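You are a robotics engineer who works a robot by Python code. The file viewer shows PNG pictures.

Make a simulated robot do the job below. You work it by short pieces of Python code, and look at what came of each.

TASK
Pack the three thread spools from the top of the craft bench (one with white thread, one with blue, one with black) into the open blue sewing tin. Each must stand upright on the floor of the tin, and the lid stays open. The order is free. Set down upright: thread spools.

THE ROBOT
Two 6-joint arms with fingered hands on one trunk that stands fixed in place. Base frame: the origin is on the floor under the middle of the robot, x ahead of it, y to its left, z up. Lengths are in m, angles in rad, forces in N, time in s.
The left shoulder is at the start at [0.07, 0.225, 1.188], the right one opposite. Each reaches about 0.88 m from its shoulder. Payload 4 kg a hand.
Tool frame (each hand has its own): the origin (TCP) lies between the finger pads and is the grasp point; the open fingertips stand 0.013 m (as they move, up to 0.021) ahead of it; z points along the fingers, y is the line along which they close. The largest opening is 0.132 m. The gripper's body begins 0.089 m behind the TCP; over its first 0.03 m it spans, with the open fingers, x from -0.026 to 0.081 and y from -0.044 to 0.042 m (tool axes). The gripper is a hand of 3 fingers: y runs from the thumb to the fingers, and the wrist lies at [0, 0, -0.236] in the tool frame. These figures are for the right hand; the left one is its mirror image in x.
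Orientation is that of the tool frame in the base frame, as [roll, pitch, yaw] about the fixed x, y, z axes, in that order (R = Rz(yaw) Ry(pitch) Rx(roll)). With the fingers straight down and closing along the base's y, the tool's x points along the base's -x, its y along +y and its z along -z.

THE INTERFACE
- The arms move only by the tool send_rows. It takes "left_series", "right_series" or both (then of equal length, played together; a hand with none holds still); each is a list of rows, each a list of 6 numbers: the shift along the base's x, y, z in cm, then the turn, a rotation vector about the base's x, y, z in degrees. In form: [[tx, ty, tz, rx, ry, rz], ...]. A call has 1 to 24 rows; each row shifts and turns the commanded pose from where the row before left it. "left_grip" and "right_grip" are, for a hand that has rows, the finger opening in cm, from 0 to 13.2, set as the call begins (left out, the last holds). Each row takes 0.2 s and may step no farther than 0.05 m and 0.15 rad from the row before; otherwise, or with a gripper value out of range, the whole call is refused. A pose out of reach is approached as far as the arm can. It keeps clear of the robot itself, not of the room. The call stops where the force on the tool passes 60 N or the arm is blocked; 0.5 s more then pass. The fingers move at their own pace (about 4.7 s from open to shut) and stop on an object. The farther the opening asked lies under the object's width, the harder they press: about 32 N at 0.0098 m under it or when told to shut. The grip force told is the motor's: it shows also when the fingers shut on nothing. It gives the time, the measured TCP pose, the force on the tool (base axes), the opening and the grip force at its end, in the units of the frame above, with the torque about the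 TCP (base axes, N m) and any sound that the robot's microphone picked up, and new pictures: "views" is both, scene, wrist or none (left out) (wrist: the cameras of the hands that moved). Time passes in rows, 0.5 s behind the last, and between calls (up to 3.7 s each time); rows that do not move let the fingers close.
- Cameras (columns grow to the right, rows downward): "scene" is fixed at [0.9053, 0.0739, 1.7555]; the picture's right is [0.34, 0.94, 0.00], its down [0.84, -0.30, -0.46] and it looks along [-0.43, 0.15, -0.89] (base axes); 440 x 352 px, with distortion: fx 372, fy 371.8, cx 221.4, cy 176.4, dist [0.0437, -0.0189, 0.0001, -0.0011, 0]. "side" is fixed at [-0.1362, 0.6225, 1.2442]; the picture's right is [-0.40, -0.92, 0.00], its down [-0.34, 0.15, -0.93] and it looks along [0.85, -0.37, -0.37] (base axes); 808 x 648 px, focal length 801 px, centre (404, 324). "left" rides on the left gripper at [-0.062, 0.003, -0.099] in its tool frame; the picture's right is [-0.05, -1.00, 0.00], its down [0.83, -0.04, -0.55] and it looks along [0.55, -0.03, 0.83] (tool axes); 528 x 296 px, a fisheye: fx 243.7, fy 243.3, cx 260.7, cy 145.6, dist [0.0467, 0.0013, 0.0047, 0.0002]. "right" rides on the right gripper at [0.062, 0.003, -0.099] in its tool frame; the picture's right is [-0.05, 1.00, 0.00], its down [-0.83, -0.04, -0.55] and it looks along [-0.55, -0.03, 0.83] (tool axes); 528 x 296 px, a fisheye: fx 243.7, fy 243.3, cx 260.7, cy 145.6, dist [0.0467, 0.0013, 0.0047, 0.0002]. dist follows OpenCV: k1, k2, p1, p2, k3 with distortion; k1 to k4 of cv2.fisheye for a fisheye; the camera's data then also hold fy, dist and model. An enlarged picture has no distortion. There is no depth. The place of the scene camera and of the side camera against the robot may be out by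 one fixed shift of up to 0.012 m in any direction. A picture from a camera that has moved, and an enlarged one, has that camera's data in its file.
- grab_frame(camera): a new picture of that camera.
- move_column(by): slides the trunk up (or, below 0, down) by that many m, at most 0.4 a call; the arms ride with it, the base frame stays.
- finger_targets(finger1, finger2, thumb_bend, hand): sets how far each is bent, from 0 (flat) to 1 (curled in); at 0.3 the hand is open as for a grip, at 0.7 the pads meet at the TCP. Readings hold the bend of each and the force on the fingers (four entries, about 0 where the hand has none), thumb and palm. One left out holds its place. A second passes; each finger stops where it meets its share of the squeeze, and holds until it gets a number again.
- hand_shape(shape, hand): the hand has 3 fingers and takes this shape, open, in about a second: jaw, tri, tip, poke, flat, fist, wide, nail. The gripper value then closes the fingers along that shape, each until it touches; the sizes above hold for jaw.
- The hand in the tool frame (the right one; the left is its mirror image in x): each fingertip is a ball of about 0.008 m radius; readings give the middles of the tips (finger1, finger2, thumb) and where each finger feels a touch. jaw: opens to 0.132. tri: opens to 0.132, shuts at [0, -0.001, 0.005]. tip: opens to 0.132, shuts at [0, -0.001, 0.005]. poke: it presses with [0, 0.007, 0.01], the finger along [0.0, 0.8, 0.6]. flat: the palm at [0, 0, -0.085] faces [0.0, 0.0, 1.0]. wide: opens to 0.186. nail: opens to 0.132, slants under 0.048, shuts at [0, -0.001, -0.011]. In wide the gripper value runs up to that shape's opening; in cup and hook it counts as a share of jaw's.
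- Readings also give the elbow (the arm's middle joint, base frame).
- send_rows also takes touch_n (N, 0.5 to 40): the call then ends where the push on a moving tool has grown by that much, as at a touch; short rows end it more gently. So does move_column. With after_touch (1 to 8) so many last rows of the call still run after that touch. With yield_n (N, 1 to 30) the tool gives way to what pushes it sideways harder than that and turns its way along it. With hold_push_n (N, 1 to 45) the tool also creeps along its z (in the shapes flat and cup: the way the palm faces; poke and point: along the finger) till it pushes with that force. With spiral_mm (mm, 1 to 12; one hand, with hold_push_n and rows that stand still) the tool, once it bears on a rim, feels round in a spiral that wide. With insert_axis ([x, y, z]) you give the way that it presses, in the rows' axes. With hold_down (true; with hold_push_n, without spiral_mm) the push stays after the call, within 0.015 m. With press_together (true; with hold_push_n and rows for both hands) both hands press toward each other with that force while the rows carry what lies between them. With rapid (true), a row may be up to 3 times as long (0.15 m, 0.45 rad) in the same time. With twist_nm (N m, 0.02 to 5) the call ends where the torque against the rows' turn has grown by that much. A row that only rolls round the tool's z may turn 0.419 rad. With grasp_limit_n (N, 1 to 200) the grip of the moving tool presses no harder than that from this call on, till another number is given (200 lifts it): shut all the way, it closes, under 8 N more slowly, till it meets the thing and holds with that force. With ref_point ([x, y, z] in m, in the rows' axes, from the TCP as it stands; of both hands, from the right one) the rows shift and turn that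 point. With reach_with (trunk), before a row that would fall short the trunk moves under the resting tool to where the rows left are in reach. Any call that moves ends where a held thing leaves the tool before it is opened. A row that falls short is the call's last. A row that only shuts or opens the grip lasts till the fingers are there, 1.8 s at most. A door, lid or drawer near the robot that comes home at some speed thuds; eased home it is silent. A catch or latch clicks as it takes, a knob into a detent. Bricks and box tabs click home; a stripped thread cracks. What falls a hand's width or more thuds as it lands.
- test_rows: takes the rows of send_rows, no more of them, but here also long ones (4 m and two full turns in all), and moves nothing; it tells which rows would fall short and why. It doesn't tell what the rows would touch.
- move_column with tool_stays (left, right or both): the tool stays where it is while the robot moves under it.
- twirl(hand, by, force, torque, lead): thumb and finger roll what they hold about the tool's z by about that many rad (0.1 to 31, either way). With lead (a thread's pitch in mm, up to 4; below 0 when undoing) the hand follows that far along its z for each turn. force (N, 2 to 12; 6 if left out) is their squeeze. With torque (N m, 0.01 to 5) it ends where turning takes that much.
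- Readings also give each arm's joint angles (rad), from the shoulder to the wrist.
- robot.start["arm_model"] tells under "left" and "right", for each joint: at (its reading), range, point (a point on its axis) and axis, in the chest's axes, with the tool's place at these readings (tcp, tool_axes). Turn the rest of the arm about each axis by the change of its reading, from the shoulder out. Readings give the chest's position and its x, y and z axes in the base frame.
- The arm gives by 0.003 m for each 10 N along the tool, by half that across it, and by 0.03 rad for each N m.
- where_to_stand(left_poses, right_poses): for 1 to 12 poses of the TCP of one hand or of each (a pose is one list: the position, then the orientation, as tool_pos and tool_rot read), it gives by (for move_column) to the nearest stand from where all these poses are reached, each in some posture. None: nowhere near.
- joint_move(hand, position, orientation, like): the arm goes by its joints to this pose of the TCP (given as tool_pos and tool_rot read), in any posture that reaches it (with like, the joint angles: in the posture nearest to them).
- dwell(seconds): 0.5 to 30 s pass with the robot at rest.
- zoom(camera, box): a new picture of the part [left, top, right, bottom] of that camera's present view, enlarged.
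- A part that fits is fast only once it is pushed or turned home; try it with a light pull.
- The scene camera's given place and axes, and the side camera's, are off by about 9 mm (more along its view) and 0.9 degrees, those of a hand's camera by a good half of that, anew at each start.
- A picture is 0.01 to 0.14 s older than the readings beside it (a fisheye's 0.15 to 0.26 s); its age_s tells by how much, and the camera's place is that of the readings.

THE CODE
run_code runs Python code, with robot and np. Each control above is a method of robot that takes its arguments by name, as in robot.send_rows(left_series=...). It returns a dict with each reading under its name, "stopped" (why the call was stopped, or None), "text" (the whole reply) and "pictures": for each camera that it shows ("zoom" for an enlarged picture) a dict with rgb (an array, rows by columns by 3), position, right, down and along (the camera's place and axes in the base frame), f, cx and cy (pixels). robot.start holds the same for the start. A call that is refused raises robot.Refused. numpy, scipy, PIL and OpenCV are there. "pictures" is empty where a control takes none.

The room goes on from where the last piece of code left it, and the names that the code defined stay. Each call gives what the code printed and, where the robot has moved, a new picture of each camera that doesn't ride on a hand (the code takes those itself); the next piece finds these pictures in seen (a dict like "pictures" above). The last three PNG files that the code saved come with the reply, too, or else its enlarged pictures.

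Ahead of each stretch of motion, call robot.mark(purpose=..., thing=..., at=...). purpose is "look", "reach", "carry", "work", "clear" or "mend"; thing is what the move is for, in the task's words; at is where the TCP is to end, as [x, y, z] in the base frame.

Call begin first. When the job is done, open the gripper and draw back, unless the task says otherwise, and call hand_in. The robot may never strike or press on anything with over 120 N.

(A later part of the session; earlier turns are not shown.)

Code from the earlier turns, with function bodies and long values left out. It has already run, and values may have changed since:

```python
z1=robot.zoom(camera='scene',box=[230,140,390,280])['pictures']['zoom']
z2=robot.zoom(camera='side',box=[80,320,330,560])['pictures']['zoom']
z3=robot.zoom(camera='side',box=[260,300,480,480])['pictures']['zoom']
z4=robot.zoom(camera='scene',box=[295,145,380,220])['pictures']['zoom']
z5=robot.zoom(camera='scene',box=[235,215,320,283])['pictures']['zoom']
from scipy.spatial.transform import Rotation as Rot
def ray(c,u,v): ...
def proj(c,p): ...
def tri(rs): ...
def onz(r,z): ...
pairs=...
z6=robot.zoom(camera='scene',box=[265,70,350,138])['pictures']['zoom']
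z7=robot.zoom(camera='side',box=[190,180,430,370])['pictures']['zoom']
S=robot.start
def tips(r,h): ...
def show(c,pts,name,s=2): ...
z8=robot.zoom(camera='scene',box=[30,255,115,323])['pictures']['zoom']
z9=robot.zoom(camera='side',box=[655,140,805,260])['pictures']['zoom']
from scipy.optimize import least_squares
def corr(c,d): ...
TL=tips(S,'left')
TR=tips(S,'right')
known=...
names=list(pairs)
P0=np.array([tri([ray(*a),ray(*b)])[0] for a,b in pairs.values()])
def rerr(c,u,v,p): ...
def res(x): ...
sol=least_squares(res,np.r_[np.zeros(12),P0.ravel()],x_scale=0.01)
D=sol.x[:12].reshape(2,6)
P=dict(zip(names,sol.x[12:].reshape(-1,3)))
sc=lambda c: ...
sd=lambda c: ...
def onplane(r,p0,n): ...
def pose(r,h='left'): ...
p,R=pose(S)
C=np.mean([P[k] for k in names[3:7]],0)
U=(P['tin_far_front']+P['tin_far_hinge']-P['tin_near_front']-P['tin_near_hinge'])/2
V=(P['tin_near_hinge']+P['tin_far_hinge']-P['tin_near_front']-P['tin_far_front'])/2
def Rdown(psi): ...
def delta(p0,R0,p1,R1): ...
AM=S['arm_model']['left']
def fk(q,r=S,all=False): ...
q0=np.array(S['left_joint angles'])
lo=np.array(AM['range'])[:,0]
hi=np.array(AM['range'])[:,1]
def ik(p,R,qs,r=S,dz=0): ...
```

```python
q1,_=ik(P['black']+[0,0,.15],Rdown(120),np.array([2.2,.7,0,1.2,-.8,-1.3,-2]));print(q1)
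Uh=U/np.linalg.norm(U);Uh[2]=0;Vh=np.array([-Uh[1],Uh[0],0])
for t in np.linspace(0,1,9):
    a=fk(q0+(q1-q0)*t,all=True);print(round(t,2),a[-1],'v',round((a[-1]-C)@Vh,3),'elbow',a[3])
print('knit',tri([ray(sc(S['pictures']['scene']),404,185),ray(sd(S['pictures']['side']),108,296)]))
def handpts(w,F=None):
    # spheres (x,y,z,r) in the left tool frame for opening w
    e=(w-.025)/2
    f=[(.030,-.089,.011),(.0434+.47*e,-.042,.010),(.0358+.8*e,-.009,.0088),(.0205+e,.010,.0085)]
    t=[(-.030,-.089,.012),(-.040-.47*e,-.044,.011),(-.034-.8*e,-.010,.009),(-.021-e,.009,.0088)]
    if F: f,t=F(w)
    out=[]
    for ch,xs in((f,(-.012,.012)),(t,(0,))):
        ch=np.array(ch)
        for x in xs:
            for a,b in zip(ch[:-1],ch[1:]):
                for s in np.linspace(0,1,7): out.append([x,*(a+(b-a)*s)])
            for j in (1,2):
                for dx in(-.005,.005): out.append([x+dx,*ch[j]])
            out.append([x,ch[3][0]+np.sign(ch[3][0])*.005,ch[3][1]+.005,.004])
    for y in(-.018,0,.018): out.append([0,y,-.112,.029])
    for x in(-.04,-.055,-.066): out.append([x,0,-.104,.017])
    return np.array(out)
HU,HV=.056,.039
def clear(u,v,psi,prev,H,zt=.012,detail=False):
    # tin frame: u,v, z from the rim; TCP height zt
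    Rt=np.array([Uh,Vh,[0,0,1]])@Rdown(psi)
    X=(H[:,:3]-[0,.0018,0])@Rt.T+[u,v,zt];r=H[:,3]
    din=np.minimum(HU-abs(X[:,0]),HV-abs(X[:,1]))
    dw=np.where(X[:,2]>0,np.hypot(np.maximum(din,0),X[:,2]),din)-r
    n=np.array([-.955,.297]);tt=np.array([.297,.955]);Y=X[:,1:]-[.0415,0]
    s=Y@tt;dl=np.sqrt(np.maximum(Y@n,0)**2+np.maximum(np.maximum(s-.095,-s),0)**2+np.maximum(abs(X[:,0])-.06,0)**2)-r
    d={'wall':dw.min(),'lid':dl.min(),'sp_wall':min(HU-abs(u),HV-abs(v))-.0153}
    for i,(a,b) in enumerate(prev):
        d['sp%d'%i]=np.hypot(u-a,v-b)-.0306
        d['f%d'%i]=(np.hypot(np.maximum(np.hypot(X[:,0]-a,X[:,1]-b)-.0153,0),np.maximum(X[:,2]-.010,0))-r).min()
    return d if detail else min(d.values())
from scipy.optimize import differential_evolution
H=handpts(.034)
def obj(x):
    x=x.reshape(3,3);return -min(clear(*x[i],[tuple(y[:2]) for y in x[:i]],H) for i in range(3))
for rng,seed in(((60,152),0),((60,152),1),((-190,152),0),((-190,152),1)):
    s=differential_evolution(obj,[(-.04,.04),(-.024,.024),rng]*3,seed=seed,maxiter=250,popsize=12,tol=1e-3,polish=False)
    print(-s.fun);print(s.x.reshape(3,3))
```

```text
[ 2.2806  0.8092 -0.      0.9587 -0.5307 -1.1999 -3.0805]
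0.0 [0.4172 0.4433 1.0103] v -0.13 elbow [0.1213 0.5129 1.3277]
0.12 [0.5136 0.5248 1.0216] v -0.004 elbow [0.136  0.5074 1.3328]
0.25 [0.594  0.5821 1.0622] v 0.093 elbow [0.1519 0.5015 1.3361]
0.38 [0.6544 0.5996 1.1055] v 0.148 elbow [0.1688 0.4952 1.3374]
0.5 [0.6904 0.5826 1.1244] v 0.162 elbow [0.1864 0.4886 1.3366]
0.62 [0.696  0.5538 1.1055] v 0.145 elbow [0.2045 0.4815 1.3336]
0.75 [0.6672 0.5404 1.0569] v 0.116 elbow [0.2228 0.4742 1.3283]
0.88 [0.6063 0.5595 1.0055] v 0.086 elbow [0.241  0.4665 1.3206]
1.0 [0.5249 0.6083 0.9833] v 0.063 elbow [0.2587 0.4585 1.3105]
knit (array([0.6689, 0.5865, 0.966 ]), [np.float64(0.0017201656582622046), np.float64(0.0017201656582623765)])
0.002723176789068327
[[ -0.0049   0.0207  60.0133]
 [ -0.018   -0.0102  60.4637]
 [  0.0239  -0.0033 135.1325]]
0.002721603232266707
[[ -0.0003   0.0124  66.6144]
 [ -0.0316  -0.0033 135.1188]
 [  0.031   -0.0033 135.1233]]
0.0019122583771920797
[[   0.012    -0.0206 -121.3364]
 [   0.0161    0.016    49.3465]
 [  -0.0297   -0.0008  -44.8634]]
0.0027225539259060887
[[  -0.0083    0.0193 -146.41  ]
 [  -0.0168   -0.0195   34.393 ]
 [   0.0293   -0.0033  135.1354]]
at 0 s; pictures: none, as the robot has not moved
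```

```python
eul=lambda R:list(Rot.from_matrix(R).as_euler('xyz'))
for tgt in ([0.675,0.24,0.97],[0.66,0.25,0.98]):
    q1,_=ik(np.array(tgt),Rdown(135),np.array([2.2,.1,0,1.2,-.1,-1.3,-2]));print(q1)
    a0=fk(q0)[0];dd=(np.array(tgt)-a0);dd/=np.linalg.norm(dd)
    for t in np.linspace(0,1,9):
        a,Rr=fk(q0+(q1-q0)*t);print(round(t,2),a,'v',round((a-C)@Vh,3),'dev',round(np.linalg.norm(np.cross(a-a0,dd)),3),'lowtip',round(a[2]-abs(Rr[2,1])*.084-.013,3))
poses=[list(P['blue']+[0,0,h])+eul(Rdown(135)) for h in(0,.1)]+[list(P['white']+[0,0,h])+eul(Rdown(135)) for h in(0,.1)]+[list(P['black']+[0,0,h])+eul(Rdown(150)) for h in(0,.1)]+[list(C+[0,0,h])+eul(Rdown(135)) for h in(0.01,.1)]
print(robot.where_to_stand(left_poses=[[float(x) for x in p] for p in poses])['text'])
```

```text
[ 2.0341  0.0271  0.      0.8737 -0.0134 -1.1603 -2.3752]
0.0 [0.4172 0.4433 1.0103] v -0.13 dev 0.0 lowtip 0.996
0.12 [0.5124 0.5225 1.0338] v -0.006 dev 0.124 lowtip 0.994
0.25 [0.6046 0.5638 1.0867] v 0.088 dev 0.227 lowtip 1.02
0.38 [0.6888 0.5476 1.1392] v 0.136 dev 0.29 lowtip 1.055
0.5 [0.7524 0.4803 1.161 ] v 0.133 dev 0.297 lowtip 1.078
0.62 [0.7816 0.3893 1.1387] v 0.089 dev 0.248 lowtip 1.074
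0.75 [0.7711 0.3078 1.0822] v 0.024 dev 0.161 lowtip 1.043
0.88 [0.7294 0.2576 1.0172] v -0.041 dev 0.069 lowtip 0.998
1.0 [0.675 0.24  0.97 ] v -0.092 dev 0.0 lowtip 0.957
[ 2.1123  0.0478  0.      0.9952 -0.0276 -1.1167 -2.3852]
0.0 [0.4172 0.4433 1.0103] v -0.13 dev 0.0 lowtip 0.996
0.12 [0.5103 0.5177 1.034 ] v -0.011 dev 0.119 lowtip 0.994
0.25 [0.6003 0.555  1.0859] v 0.079 dev 0.218 lowtip 1.019
0.38 [0.6814 0.5372 1.1371] v 0.123 dev 0.276 lowtip 1.054
0.5 [0.7415 0.4713 1.1591] v 0.119 dev 0.282 lowtip 1.077
0.62 [0.7678 0.3838 1.139 ] v 0.076 dev 0.234 lowtip 1.074
0.75 [0.7557 0.3067 1.0857] v 0.012 dev 0.151 lowtip 1.046
0.88 [0.7136 0.2616 1.024 ] v -0.049 dev 0.063 lowtip 1.004
1.0 [0.66 0.25 0.98] v -0.095 dev 0.0 lowtip 0.967
by: None
at 0 s; pictures: scene, side
```

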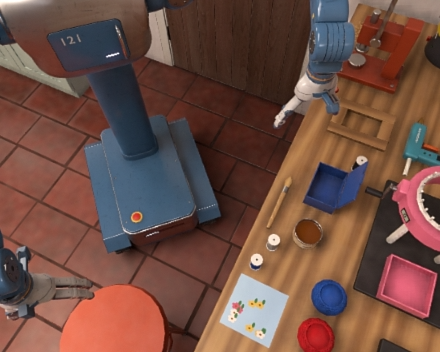

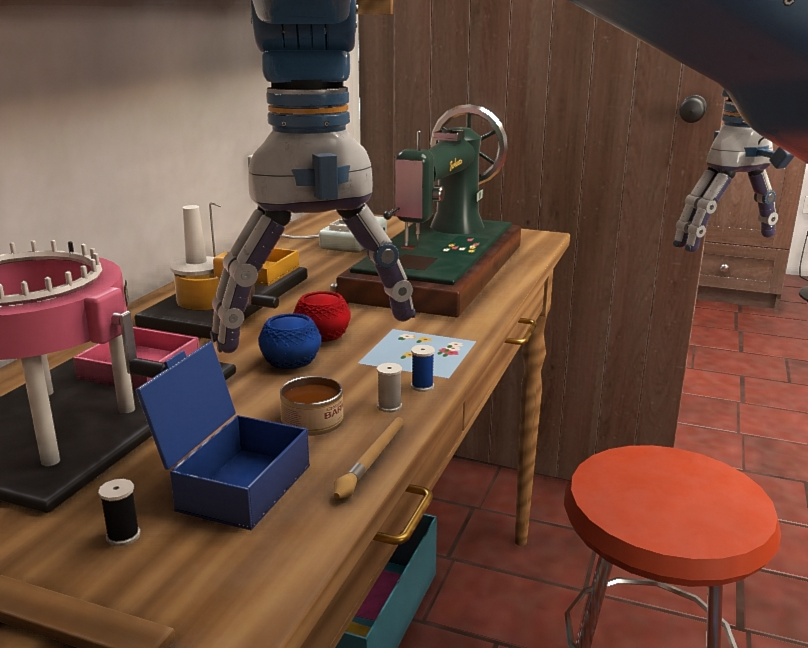

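```python
def wts(lst): return robot.where_to_stand(left_poses=[[float(x) for x in list(p)+eul(Rdown(a))] for p,a in lst])['text']
for nm,q in [('blue',P['blue']),('white',P['white']),('black',P['black']),('tin',C)]:
    for psi in (150,135,-45):
        print(nm,psi,[wts([(q+[0,0,h],psi)]) for h in (0,.07,.1)])
```

```text
blue 150 ['by: None', 'by: None', 'by: None']
blue 135 ['by: None', 'by: None', 'by: None']
blue -45 ['by: None', 'by: None', 'by: None']
white 150 ['by: -0.1', 'by: 0.0', 'by: 0.0']
white 135 ['by: -0.1', 'by: 0.0', 'by: 0.0']
white -45 ['by: -0.1', 'by: 0.0', 'by: 0.0']
black 150 ['by: -0.1', 'by: 0.0', 'by: 0.0']
black 135 ['by: -0.1', 'by: 0.0', 'by: 0.0']
black -45 ['by: -0.1', 'by: 0.0', 'by: 0.0']
tin 150 ['by: -0.1', 'by: 0.0', 'by: 0.0']
tin 135 ['by: -0.1', 'by: 0.0', 'by: 0.0']
tin -45 ['by: -0.1', 'by: 0.0', 'by: 0.0']
at 0 s; pictures: scene, side
```

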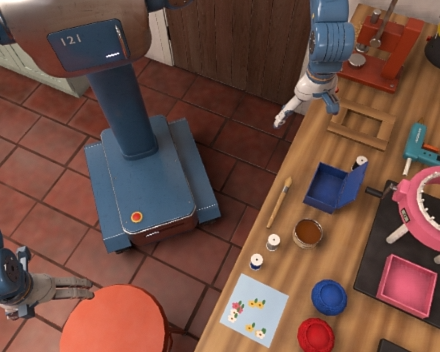

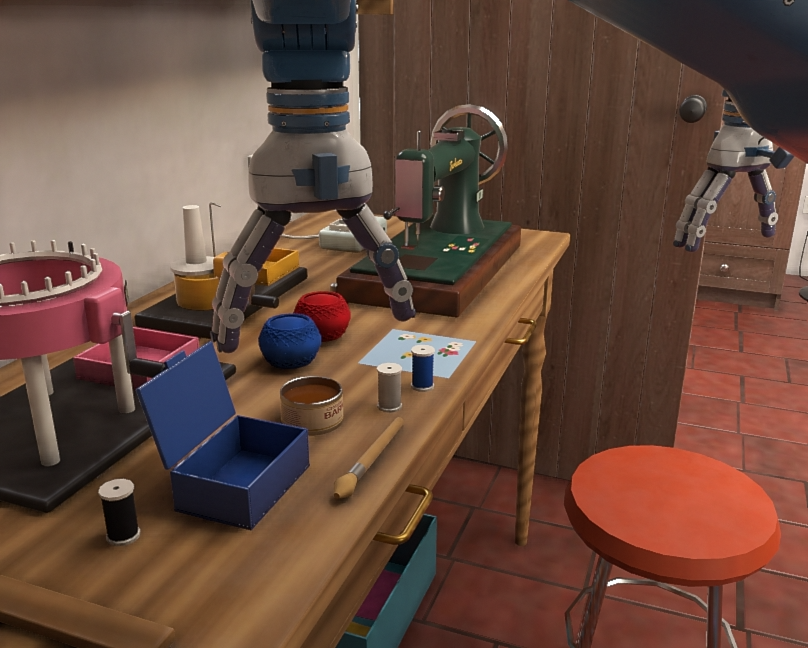

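```python
p,R=pose(S)
for h in (0,.05,.12):
    print(robot.test_rows(left_series=[delta(p,R,P['blue']+[0,0,h],Rdown(135))])['text'])
tgt=np.array([0.675,0.238,0.975])
q1,_=ik(tgt,Rdown(135),np.array([2.2,.1,0,1.2,-.1,-1.3,-2]));q1[2]=0
robot.mark(purpose='reach',thing='blue thread spool',at=[0.691,0.225,0.835])
try:
    r=robot.joint_move(hand='left',position=[float(x) for x in tgt],orientation=[float(x) for x in eul(Rdown(135))],like=[float(x) for x in q1])
    print(r['text'])
except robot.Refused as e: print('refused',e)
```

```text
left hand would fall short: row 1 (row 1: joint 4 at its end (1 is at the shoulder); short by 0.187 m and 1.169 rad; another posture of the arm reaches the last pose; with reach_with the robot looks for a place from which the rows are in reach)
left fingertips at the last pose, as now bent (base frame): [[0.63, 0.183, 0.83], [0.647, 0.166, 0.83], [0.744, 0.28, 0.831]]
left hand would fall short: row 1 (row 1: joint 4 at its end (1 is at the shoulder); short by 0.176 m and 1.152 rad; another posture of the arm reaches the last pose; with reach_with the robot looks for a place from which the rows are in reach)
left fingertips at the last pose, as now bent (base frame): [[0.63, 0.183, 0.88], [0.647, 0.166, 0.88], [0.744, 0.28, 0.881]]
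left hand would fall short: row 1 (row 1: joint 4 at its end (1 is at the shoulder); short by 0.168 m and 1.152 rad; another posture of the arm reaches the last pose; with reach_with the robot looks for a place from which the rows are in reach)
left fingertips at the last pose, as now bent (base frame): [[0.63, 0.183, 0.95], [0.647, 0.166, 0.95], [0.744, 0.28, 0.951]]
time: 4.0
left_tool_pos: [0.676, 0.238, 0.9759]
left_tool_rot: [3.137, 0.0, -0.782]
left_wrist_force: [-0.5, 0.4, -0.1]
left_wrist_torque: [0.01, 0.01, 0.0]
left_width: 0.132
left_gripper_force: 0.2
left_shape: jaw
left_bend: [0.3, 0.3, 0.3]
left_finger forces: [0.1, 0.0, 0.0, 0.0, 0.1, 0.1]
left_fingertips: [[-0.0118, 0.0746, 0.0046], [0.011, 0.0739, 0.0052], [-0.0001, -0.0737, 0.0039]]
left_joint angles: [2.154, 0.026, 0.0, 1.047, -0.014, -1.091, -2.37]
left_elbow: [0.3557, 0.2335, 1.3378]
right_tool_pos: [0.6589, -0.2255, 0.9399]
right_tool_rot: [3.141, -0.004, -3.141]
right_wrist_force: [-0.5, -0.9, -1.0]
right_wrist_torque: [0.0, 0.0, 0.0]
right_width: 0.1319
right_gripper_force: 0.0
right_shape: jaw
right_bend: [0.3, 0.3, 0.3]
right_finger forces: [0.0, 0.1, 0.1, 0.0, 0.0, 0.0]
right_fingertips: [[0.0122, 0.0738, 0.0047], [-0.0116, 0.0741, 0.0049], [0.0006, -0.0748, 0.0048]]
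right_joint angles: [2.15, 0.0, 0.0, 1.168, 0.0, -0.967, -1.571]
right_elbow: [0.3562, -0.2256, 1.3388]
trunk travel left (down, up): [-0.721, 0.119]
chest position: [0.0235, 0.0001, 1.1878]
chest axes: [[0.9998, 0.0, -0.0192], [0.0, 1.0, -0.0001], [0.0192, 0.0001, 0.9998]]
at 4 s; pictures: scene, side
```

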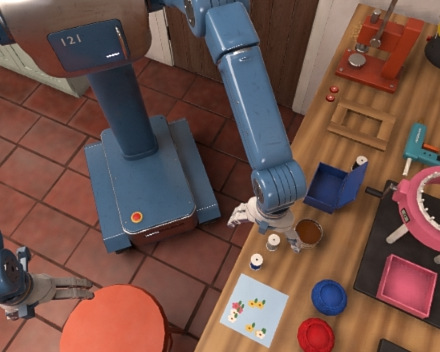

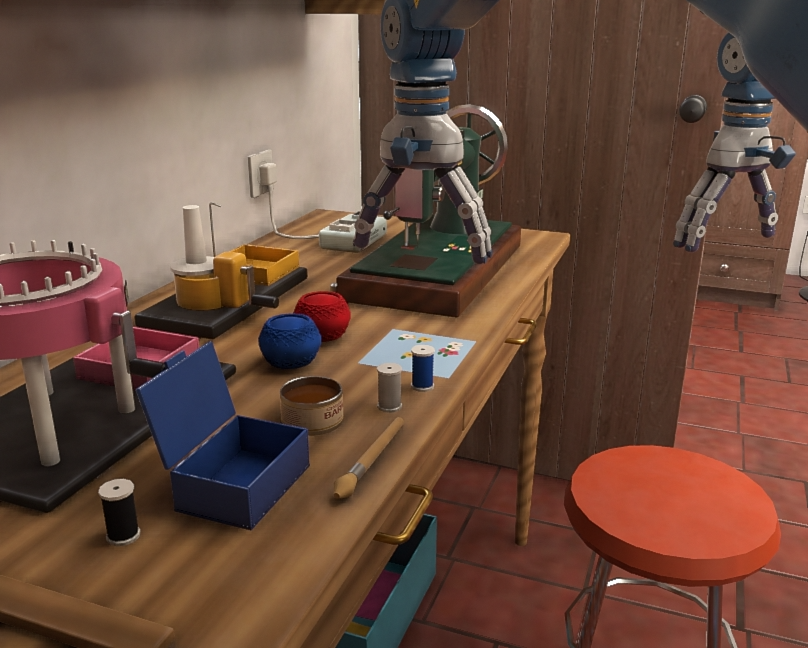

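```python
cur=r
def test(way):
    pp,RR=pose(cur);rows=[]
    for q,a in way:
        rows.append([float(x) for x in delta(pp,RR,q,Rdown(a))]);pp,RR=np.array(q),Rdown(a)
    return robot.test_rows(left_series=rows)['text']
up=np.array([0,0,1.])
print(test([(P['blue']+.04*up,135),(P['blue'],135),(P['blue']+.08*up,135),(C+.08*up,135),(C+.01*up,135),(C+.01*up,120),(C+.01*up,150),(C+.08*up,135),(P['white']+.05*up,135),(P['white'],135),(P['white']+.1*up,135),(P['black']+.1*up,150),(P['black'],150)]))
L1=robot.grab_frame(camera='left')['pictures']['left']
show(L1,tips(cur,'left')+[P['blue'],P['white']],'c.png',2)
za=robot.zoom(camera='side',box=[335,150,515,290])['pictures']['zoom']
show(sd(za),tips(cur,'left'),'b.png',1)
zb=robot.zoom(camera='scene',box=[220,195,320,275])['pictures']['zoom']
show(sc(zb),tips(cur,'left')+[P['blue'],P['white']],'a.png',2)
```

```text
every row is in reach
left fingertips at the last pose, as now bent (base frame): [[0.476, 0.55, 0.827], [0.497, 0.538, 0.827], [0.562, 0.673, 0.829]]
at 4 s; pictures: scene, side, c.png, b.png, a.png
```

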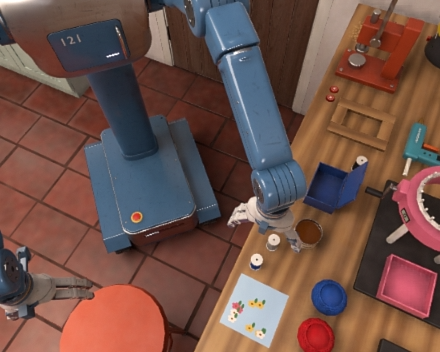

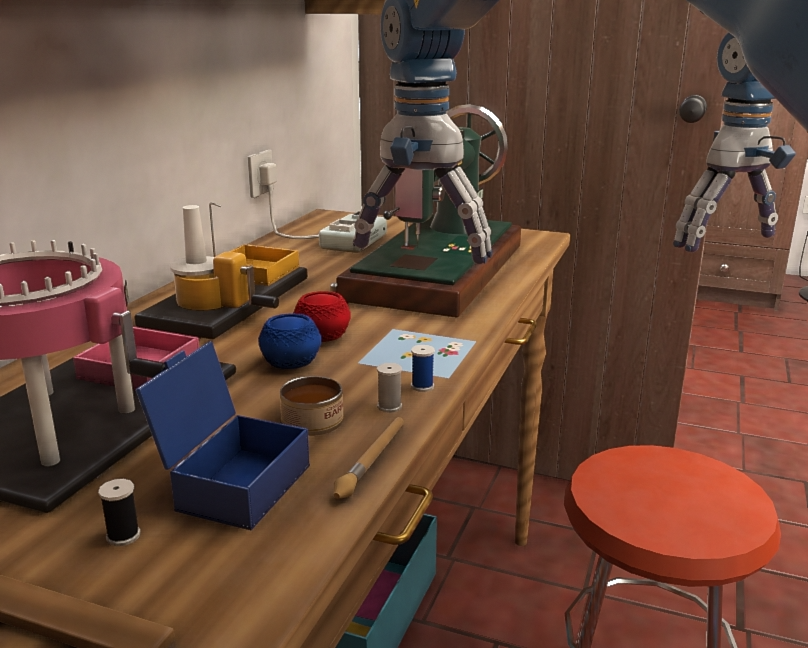

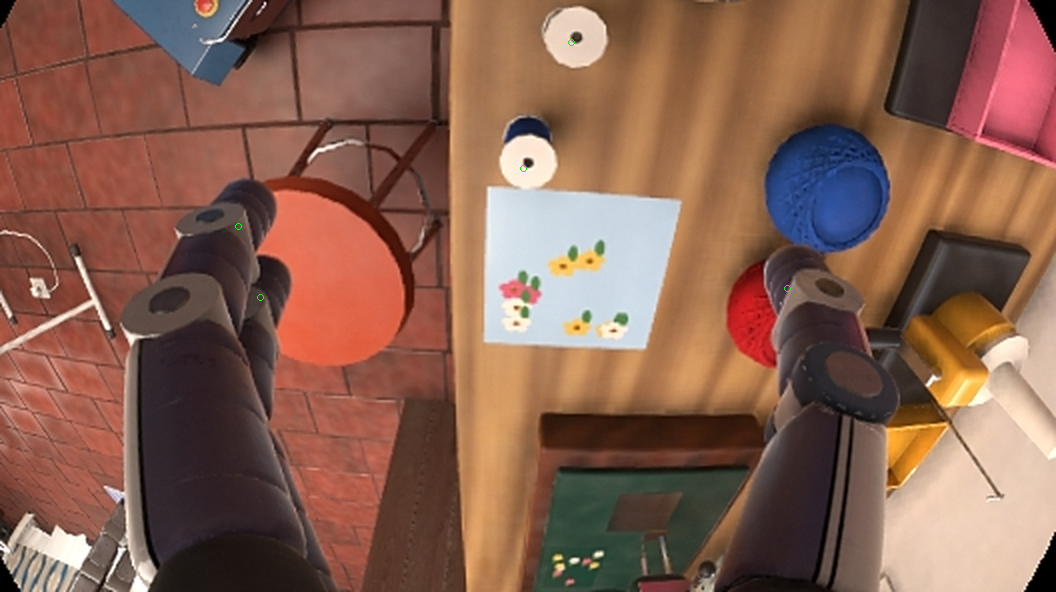

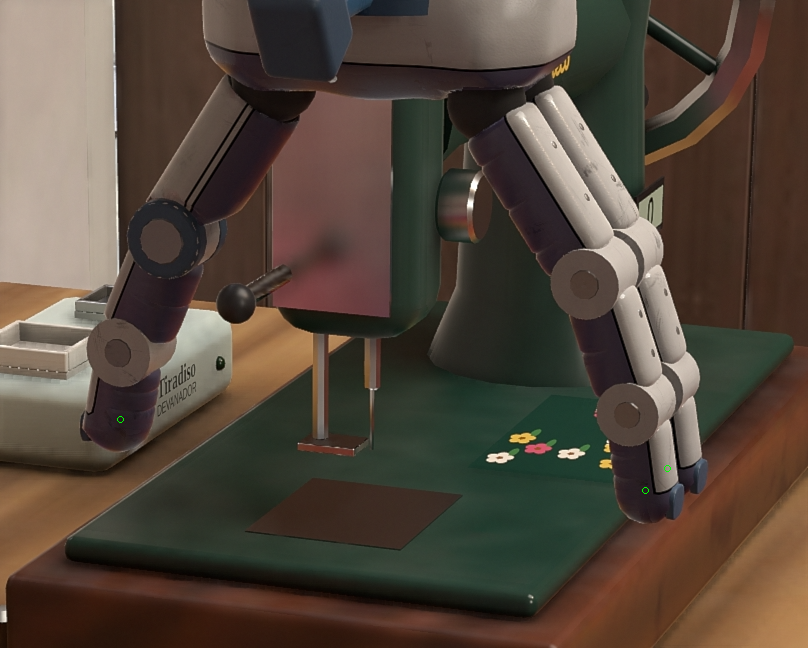

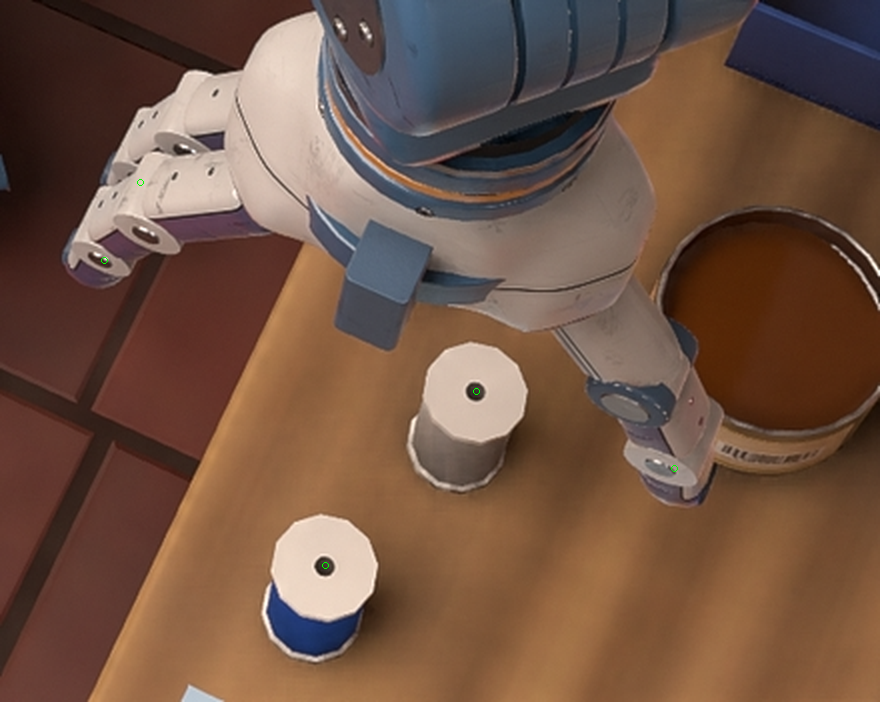

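```python
cmd=[np.array([0.675,0.238,0.975]),Rdown(135)]
from scipy.interpolate import make_interp_spline
def rows_for(pts,psi,n,start=None,ease=True):
    # smooth (Bezier) path through control points, turning on the way
    p0,R0=start if start is not None else cmd
    cp=np.array([p0]+[np.array(x,float) for x in pts])
    def bez(t):
        a=cp.copy()
        while len(a)>1:a=a[:-1]*(1-t)+a[1:]*t
        return a[0]
    T=np.linspace(0,1,200);B=np.array([bez(t) for t in T]);s=np.r_[0,np.cumsum(np.linalg.norm(np.diff(B,axis=0),axis=1))]
    f=np.linspace(0,1,n+1)
    if ease:f=.3*f+.7*(1-np.cos(np.pi*f))/2
    Q=np.array([np.interp(f*s[-1],s,B[:,k]) for k in range(3)]).T
    R1=Rdown(psi) if np.isscalar(psi) else psi
    rv=Rot.from_matrix(R1@R0.T).as_rotvec(degrees=True)
    return [[float(x) for x in np.r_[(Q[i+1]-Q[i])*100,rv*(f[i+1]-f[i])]] for i in range(n)],Q,R1
def brief(r):
    print({k:r[k] for k in ['stopped','time','left_tool_pos','left_tool_rot','left_wrist_force','left_width','left_gripper_force','left_bend','left_finger forces','left_fingertips','left_joint angles']})
    for l in r['text'].split('\n'):
        if not l.startswith(('left_','right_','time','trunk','chest')) or 'touch' in l: print(l)
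def go(pts,psi,n,**kw):
    global cur,cmd
    rows,Q,R1=rows_for(pts,psi,n)
    cur=robot.send_rows(left_series=rows,**kw);cmd=[Q[-1],R1]
    if cur['stopped']: cmd=[pose(cur)[0],R1]
    brief(cur);print('aim',Q[-1]);return cur
g=P['blue']+0.0015*Vh;g[2]=0.835
go([g+.10*up,g+.06*up,g],135,14,left_grip=4.6)
def look(pt,extra=[],ws=150,wc=85):
    S_=S['pictures']
    u,v=proj(sd(S_['side']),pt);a=robot.zoom(camera='side',box=[int(u-ws/2),int(v-ws*.4),int(u+ws/2),int(v+ws*.4)])['pictures']['zoom']
    u,v=proj(sc(S_['scene']),pt);b=robot.zoom(camera='scene',box=[int(u-wc/2),int(v-wc*.4),int(u+wc/2),int(v+wc*.4)])['pictures']['zoom']
    c=robot.grab_frame(camera='left')['pictures']['left']
    pts=tips(cur,'left')+list(extra)
    show(sd(a),pts,'a.png',1);show(sc(b),pts,'b.png',2);show(c,pts,'c.png',2)
    return sd(a),sc(b),c
A1=look(g,[P['blue']])
```

```text
{'stopped': None, 'time': 7.3, 'left_tool_pos': [0.6929, 0.226, 0.8347], 'left_tool_rot': [3.137, 0.006, -0.784], 'left_wrist_force': [0.4, -0.3, 0.3], 'left_width': 0.0464, 'left_gripper_force': 0.0, 'left_bend': [0.56, 0.56, 0.56], 'left_finger forces': [0.0, 0.0, 0.1, 0.0, 0.1, 0.0], 'left_fingertips': [[-0.0122, 0.0319, 0.0053], [0.012, 0.0307, 0.0057], [0.0, -0.0318, 0.0031]], 'left_joint angles': [1.799, 0.0, 0.0, 0.803, -0.002, -0.986, -2.354]}
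left joints allow a turn about the tool's z of: [0.524, -5.236]
aim [0.6921 0.2261 0.835 ]
at 7 s; pictures: scene, side, a.png, b.png, c.png
```

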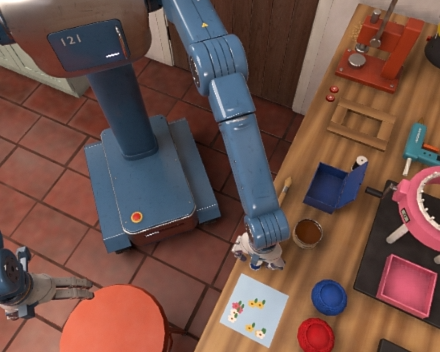

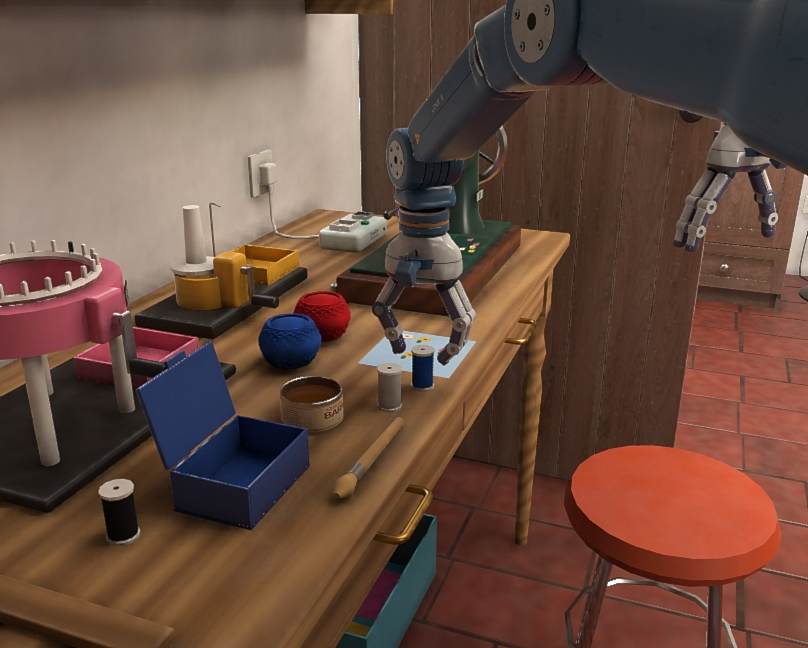

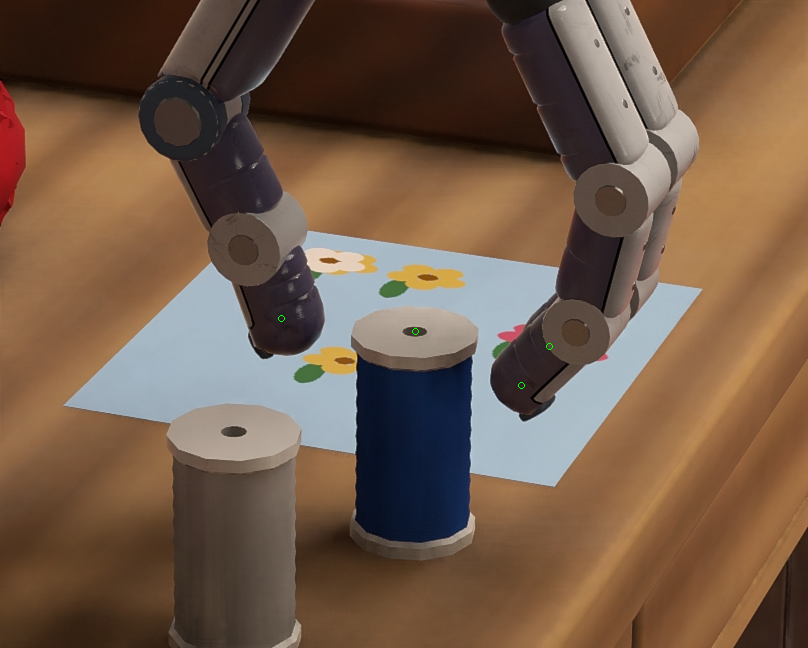

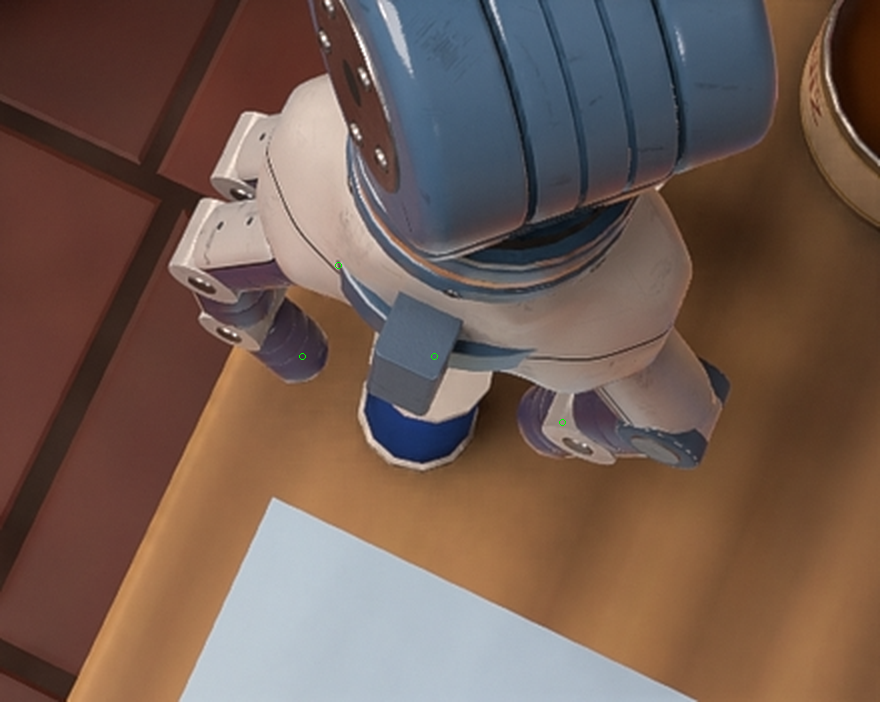

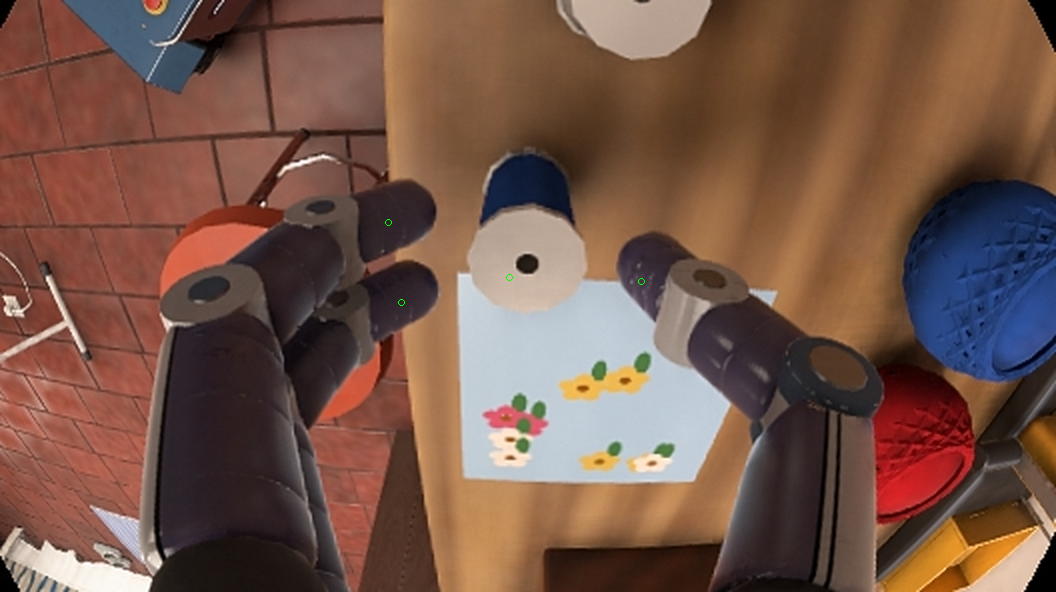

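```python
p,R=pose(cur)
for nm,u,v,x in [('fPIP',611,200,-.024),('fPIPo',648,200,-.024),('fDIP',575,332,-.023),('fDIPo',607,332,-.023),('fnail',540,410,-.012),('tPIP',178,121,-.014),('tPIPo',138,121,-.014),('tDIP',243,250,-.012),('tDIPo',207,250,-.012),('tnail',255,350,0),('ttip_in',325,320,0),('ttip_bot',290,356,0)]:
    q=onplane(ray(A1[0],u,v),p+R[:,0]*x,R[:,0]);print(nm,R.T@(q-p))
t1=sd(robot.zoom(camera='side',box=[160,400,320,535])['pictures']['zoom'])
t2=sd(robot.zoom(camera='side',box=[115,335,285,480])['pictures']['zoom'])
t3=sc(robot.zoom(camera='scene',box=[297,157,370,215])['pictures']['zoom'])
def tinp(u,v,z=0): return C+u*Uh+v*Vh+z*up
cor=[tinp(a*HU,b*HV) for a in(-1,1) for b in(-1,1)]+[tinp(a*.06,.0415+.297*s,.955*s) for a in(-1,1) for s in (.02,.04,.06,.08)]
show(t1,cor,'a.png',1);show(t2,cor,'b.png',1);show(t3,cor,'c.png',2)
```

```text
fPIP [-0.024   0.0554 -0.0479]
fPIPo [-0.024   0.0638 -0.049 ]
fDIP [-0.023   0.0475 -0.0147]
fDIPo [-0.023   0.055  -0.0158]
fnail [-0.012   0.0362  0.0109]
tPIP [-0.014  -0.0516 -0.0488]
tPIPo [-0.014  -0.0616 -0.0474]
tDIP [-0.012  -0.0365 -0.0181]
tDIPo [-0.012  -0.0456 -0.0168]
tnail [ 0.     -0.0385  0.0123]
ttip_in [-0.     -0.0208  0.0019]
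ttip_bot [ 0.     -0.0296  0.0125]
at 7 s; pictures: a.png, b.png, c.png
```

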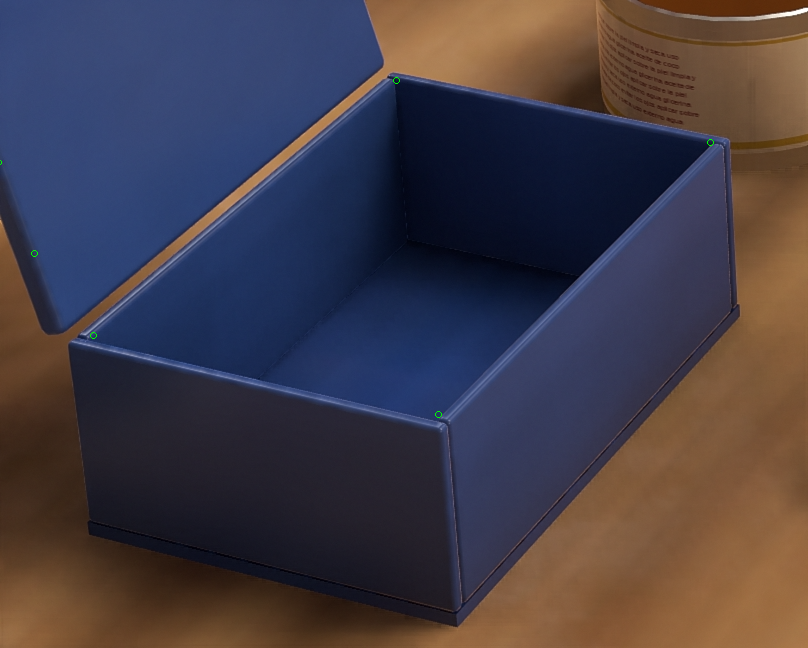

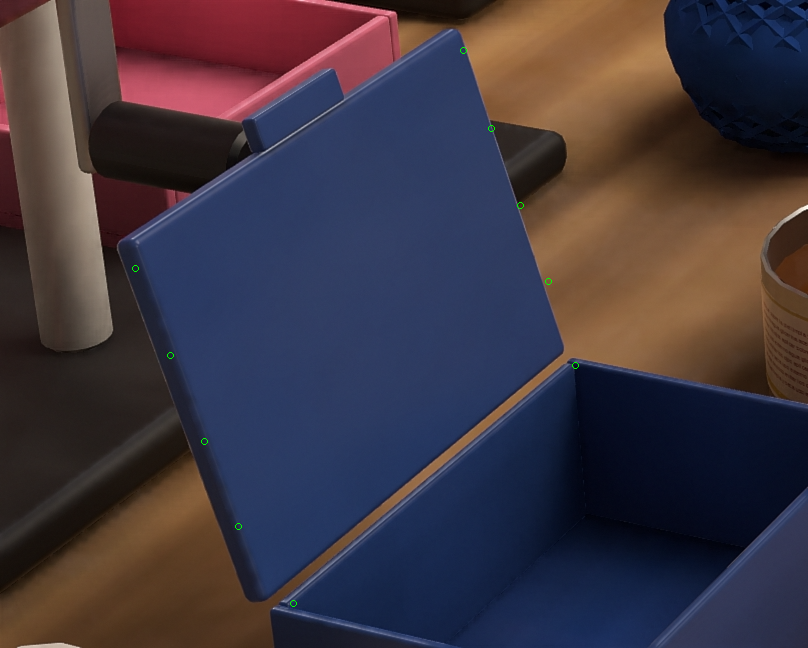

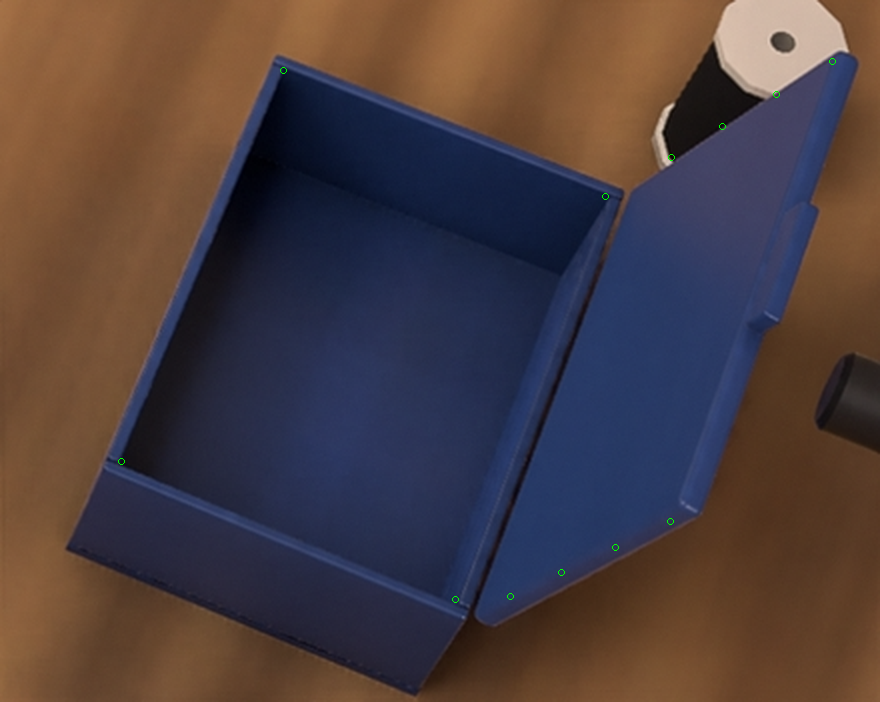

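```python
HU,HV=.0563,.0396
def handpts(w):
    e=(w-.046)/2
    f=[(.030,-.089,.0095),(.0545+.33*e,-.048,.0088),(.0468+.78*e,-.0148,.008),(.031+e,.0053,.0078)]
    t=[(-.030,-.089,.011),(-.0525-.28*e,-.049,.0102),(-.0373-.85*e,-.018,.0092),(-.0318-e,.0035,.009)]
    out=[]
    for ch,xs in((f,(-.012,.012)),(t,(0,))):
        ch=np.array(ch)
        for x in xs:
            for a,b in zip(ch[:-1],ch[1:]):
                for s in np.linspace(0,1,7): out.append([x,*(a+(b-a)*s)])
            for j in (1,2):
                for dx in(-.006,.006): out.append([x+dx,*ch[j]])
            out.append([x,ch[3][0]+np.sign(ch[3][0])*.0045,ch[3][1]+.0055,.004])
    for y in(-.018,0,.018): out.append([0,y,-.112,.029])
    for x in(.035,-.04,-.055,-.066): out.append([x,0,-.104,.017])
    return np.array(out)
H=handpts(.033)
def cl(x): 
    x=np.array(x).reshape(3,3);return [clear(*x[i],[tuple(y[:2]) for y in x[:i]],H,zt=.005) for i in range(3)]
def obj(x):
    c=cl(x);return -(min(c)+.1*np.mean(c))
for rng,seed in(((119,200),0),((119,200),1),((119,260),0),((119,260),1),((119,260),2),((119,430),0),((119,430),1)):
    s=differential_evolution(obj,[(-.04,.04),(-.024,.024),rng]*3,seed=seed,maxiter=300,popsize=12,tol=1e-3,polish=False)
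    print(np.round(cl(s.x),4));print(s.x.reshape(3,3))
```

```text
[0.0142 0.0006 0.0006]
[[ -0.0005   0.0045 199.9767]
 [  0.0322  -0.0055 135.1303]
 [ -0.0328  -0.0055 135.13  ]]
[0.0142 0.0013 0.0006]
[[  0.0023   0.0045 199.9773]
 [ -0.0326  -0.0024 164.9661]
 [  0.0351  -0.0055 135.1336]]
[0.0174 0.0006 0.0034]
[[ -0.0027  -0.0069 237.498 ]
 [ -0.0348  -0.0055 135.1312]
 [  0.0168   0.0209 213.9496]]
[0.0006 0.0031 0.0007]
[[ -0.0358  -0.0055 135.132 ]
 [  0.0165  -0.0074 200.0087]
 [  0.0203   0.0236 213.7575]]
[0.0175 0.0017 0.0006]
[[ -0.0027  -0.0068 238.4583]
 [  0.0108   0.0225 212.1041]
 [  0.0358  -0.0055 135.1359]]
[0.0024 0.0061 0.0024]
[[  0.0004   0.0219 416.0058]
 [  0.015   -0.0117 225.0355]
 [ -0.0218  -0.0062 350.8187]]
[0.0009 0.0032 0.0009]
[[ -0.0356  -0.0027 315.1309]
 [  0.0272  -0.0064 354.0307]
 [ -0.0041  -0.0027 315.1319]]
at 7 s; pictures: none, as the robot has not moved
```

```python
def Rh(psi,tx=0,ty=0):
    # tx>0: the hand's top leans toward the two fingers
    return Rdown(psi)@Rot.from_rotvec([tx,ty,0],degrees=True).as_matrix()
print(Rh(135,3)@[0,0,-1]@Vh)
def clear2(u,v,psi,tx,ty,prev,H,zt=.0055,detail=False):
    Rt=np.array([Uh,Vh,[0,0,1]])@Rh(psi,tx,ty)
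    X=(H[:,:3]-[0,.0018,.0045])@Rt.T+[u,v,zt-.0045];r=H[:,3]
    din=np.minimum(HU-abs(X[:,0]),HV-abs(X[:,1]))
    dw=np.where(X[:,2]>0,np.hypot(np.maximum(din,0),X[:,2]),din)-r
    n=np.array([-.955,.297]);tt=np.array([.297,.955]);Y=X[:,1:]-[.042,0]
    s=Y@tt;dl=np.sqrt(np.maximum(Y@n,0)**2+np.maximum(np.maximum(s-.095,-s),0)**2+np.maximum(abs(X[:,0])-.06,0)**2)-r
    d={'wall':dw.min(),'lid':dl.min(),'sp_wall':(min(HU-abs(u),HV-abs(v))-.0153)*.6}
    for i,(a,b) in enumerate(prev):
        d['sp%d'%i]=(np.hypot(u-a,v-b)-.0306)*.6
        d['f%d'%i]=(np.hypot(np.maximum(np.hypot(X[:,0]-a,X[:,1]-b)-.0153,0),np.maximum(X[:,2]-.010,0))-r).min()*.8
    return {k:round(float(x),4) for k,x in d.items()} if detail else min(d.values())
H=handpts(.031)
def cl(x,detail=False): 
    x=np.array(x).reshape(3,5);return [clear2(*x[i],[tuple(y[:2]) for y in x[:i]],H,detail=detail) for i in range(3)]
def obj(x):
    c=cl(x);return -(min(c)+.1*np.mean(np.minimum(c,.005)))
for seed in range(4):
    s=differential_evolution(obj,[(-.04,.04),(-.024,.024),(119,250),(-3,2.5),(-5,5)]*3,seed=seed,maxiter=350,popsize=8,tol=1e-3,polish=False)
    print(np.round(cl(s.x),4));print(s.x.reshape(3,5))
print(cl([[.036,-.0048,135,2.5,0],[-.036,-.0048,135,2.5,0],[0,-.0048,135,2.5,0]],True))
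```

```text
-0.05233578068615236
[0.0041 0.0041 0.004 ]
[[ -0.0263  -0.0018 174.7991  -2.5088   1.261 ]
 [  0.0058   0.0175 204.6913   2.0027  -2.0397]
 [  0.0186  -0.0175 245.3499  -2.966   -2.1248]]
[0.0051 0.005  0.0024]
[[ -0.0183  -0.0154 247.9552   0.2074  -0.9266]
 [  0.005    0.0159 206.6394  -1.4482   2.3732]
 [  0.0341  -0.0033 135.1199   2.4995   0.0154]]
[0.0042 0.0042 0.0042]
[[ -0.0289   0.0023 168.7215   2.4582   4.7298]
 [  0.0032  -0.0173 245.6109   0.4526   1.7725]
 [  0.0182   0.0173 204.801   -1.3818   4.9218]]
[0.0023 0.0023 0.0023]
[[  0.0343  -0.0033 134.6306   2.4909   0.2543]
 [ -0.0001  -0.0034 134.9516   2.3854  -0.0391]
 [ -0.0345  -0.0034 135.9852   2.4924  -1.2039]]
[{'wall': 0.0005, 'lid': 0.0038, 'sp_wall': 0.003}, {'wall': 0.0005, 'lid': 0.0038, 'sp_wall': 0.003, 'sp0': 0.0248, 'f0': 0.0326}, {'wall': 0.0012, 'lid': 0.0038, 'sp_wall': 0.0117, 'sp0': 0.0032, 'f0': 0.0074, 'sp1': 0.0032, 'f1': 0.0073}]
at 7 s; pictures: none, as the robot has not moved
```

```python
H=handpts(.032)
def full(x): x=np.array(x).reshape(3,3);return np.c_[x,np.zeros((3,2))]
for seed in range(2):
    s=differential_evolution(lambda x:obj(full(x)),[(-.035,-.02),(-.01,.01),(155,195),(-.005,.02),(.01,.022),(195,225),(.008,.025),(-.022,-.01),(225,255)],seed=seed,maxiter=300,popsize=10,tol=1e-4,polish=False)
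    print(np.round(cl(full(s.x)),4));print(s.x.reshape(3,3));print(cl(full(s.x),True))
LAY=s.x.reshape(3,3)
# calibrate the hand camera (offset in tool frame) from spool sightings and fingertip outlines
def hcorr(c,R,d): return corr(c,np.r_[R@d[:3],R@d[3:]])
p,R=pose(cur);p1,R1=pose(r)
obs=[(L1,R1,528/2-.25,163/2-.25,P['blue']),(L1,R1,576/2-.25,38/2-.25,P['white']),(A1[2],R,527/2-.25,264/2-.25,P['blue'])]
pp=[tri([ray(sd(z3),*a),ray(sc(S['pictures']['scene']),*b)])[0] for a,b in [((486,105),(269.5,348)),((787,150),(219.5,322)),((689,281),(241,273)),((360,227),(288.5,296))]]
print(np.array(pp))
obs+=[(L1,R1,u/2,v/2,q) for (u,v),q in zip([(646,349),(484,342),(487,186),(681,199)],pp)]
obs+=[(A1[2],R,u/2,v/2,q) for (u,v),q in zip([(694,481),(464,478),(457,273),(777,291)],pp)]
f=lambda d:np.r_[d[:3]/.005,d[3:]/.008,np.concatenate([rerr(hcorr(c,Rr,d),u,v,q)/.0012 for c,Rr,u,v,q in obs])]
s=least_squares(f,np.zeros(6),x_scale=.01);DH=s.x;print(DH,np.round(s.fun,1))
zl=robot.zoom(camera='left',box=[160,60,370,180])['pictures']['zoom']
show(hcorr(zl,R,DH),tips(cur,'left')+[P['blue']],'c.png',2)
```

```text
[0.0039 0.0039 0.0039]
[[ -0.0253  -0.0015 178.5823]
 [  0.0063   0.0178 205.2615]
 [  0.0164  -0.0178 243.6385]]
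[{'wall': 0.0039, 'lid': 0.0073, 'sp_wall': 0.0094}, {'wall': 0.0039, 'lid': 0.0047, 'sp_wall': 0.0039, 'sp0': 0.0039, 'f0': 0.0039}, {'wall': 0.0039, 'lid': 0.0269, 'sp_wall': 0.0039, 'sp0': 0.0085, 'f0': 0.0039, 'sp1': 0.0039, 'f1': 0.0074}]
[0.0039 0.0039 0.0039]
[[ -0.0253  -0.0015 178.6291]
 [  0.0063   0.0178 205.286 ]
 [  0.0164  -0.0178 244.0504]]
[{'wall': 0.0039, 'lid': 0.0074, 'sp_wall': 0.0094}, {'wall': 0.0039, 'lid': 0.0047, 'sp_wall': 0.0039, 'sp0': 0.0039, 'f0': 0.0039}, {'wall': 0.0039, 'lid': 0.0267, 'sp_wall': 0.0039, 'sp0': 0.0085, 'f0': 0.0041, 'sp1': 0.0039, 'f1': 0.0072}]
[[0.883  0.1841 0.7822]
 [0.7913 0.0918 0.7816]
 [0.6988 0.1826 0.782 ]
 [0.7907 0.2748 0.7821]]
[ 0.0031  0.0047 -0.0013  0.0068 -0.0008 -0.003 ] [ 0.6  0.9 -0.3  0.8 -0.1 -0.4 -0.6  0.4 -0.3 -0.9  0.3 -0.1  0.3  0.
  0.1 -0.5 -0.3 -0.4 -0.1  0.5 -0.4  0.7  0.2  0.1  0.   0.4  0.  -0.2
 -0.5 -0.   0.3 -0.1  0.5  1.1 -0.5  0.7  0.2 -0.6  0.2]
at 7 s; pictures: c.png
```

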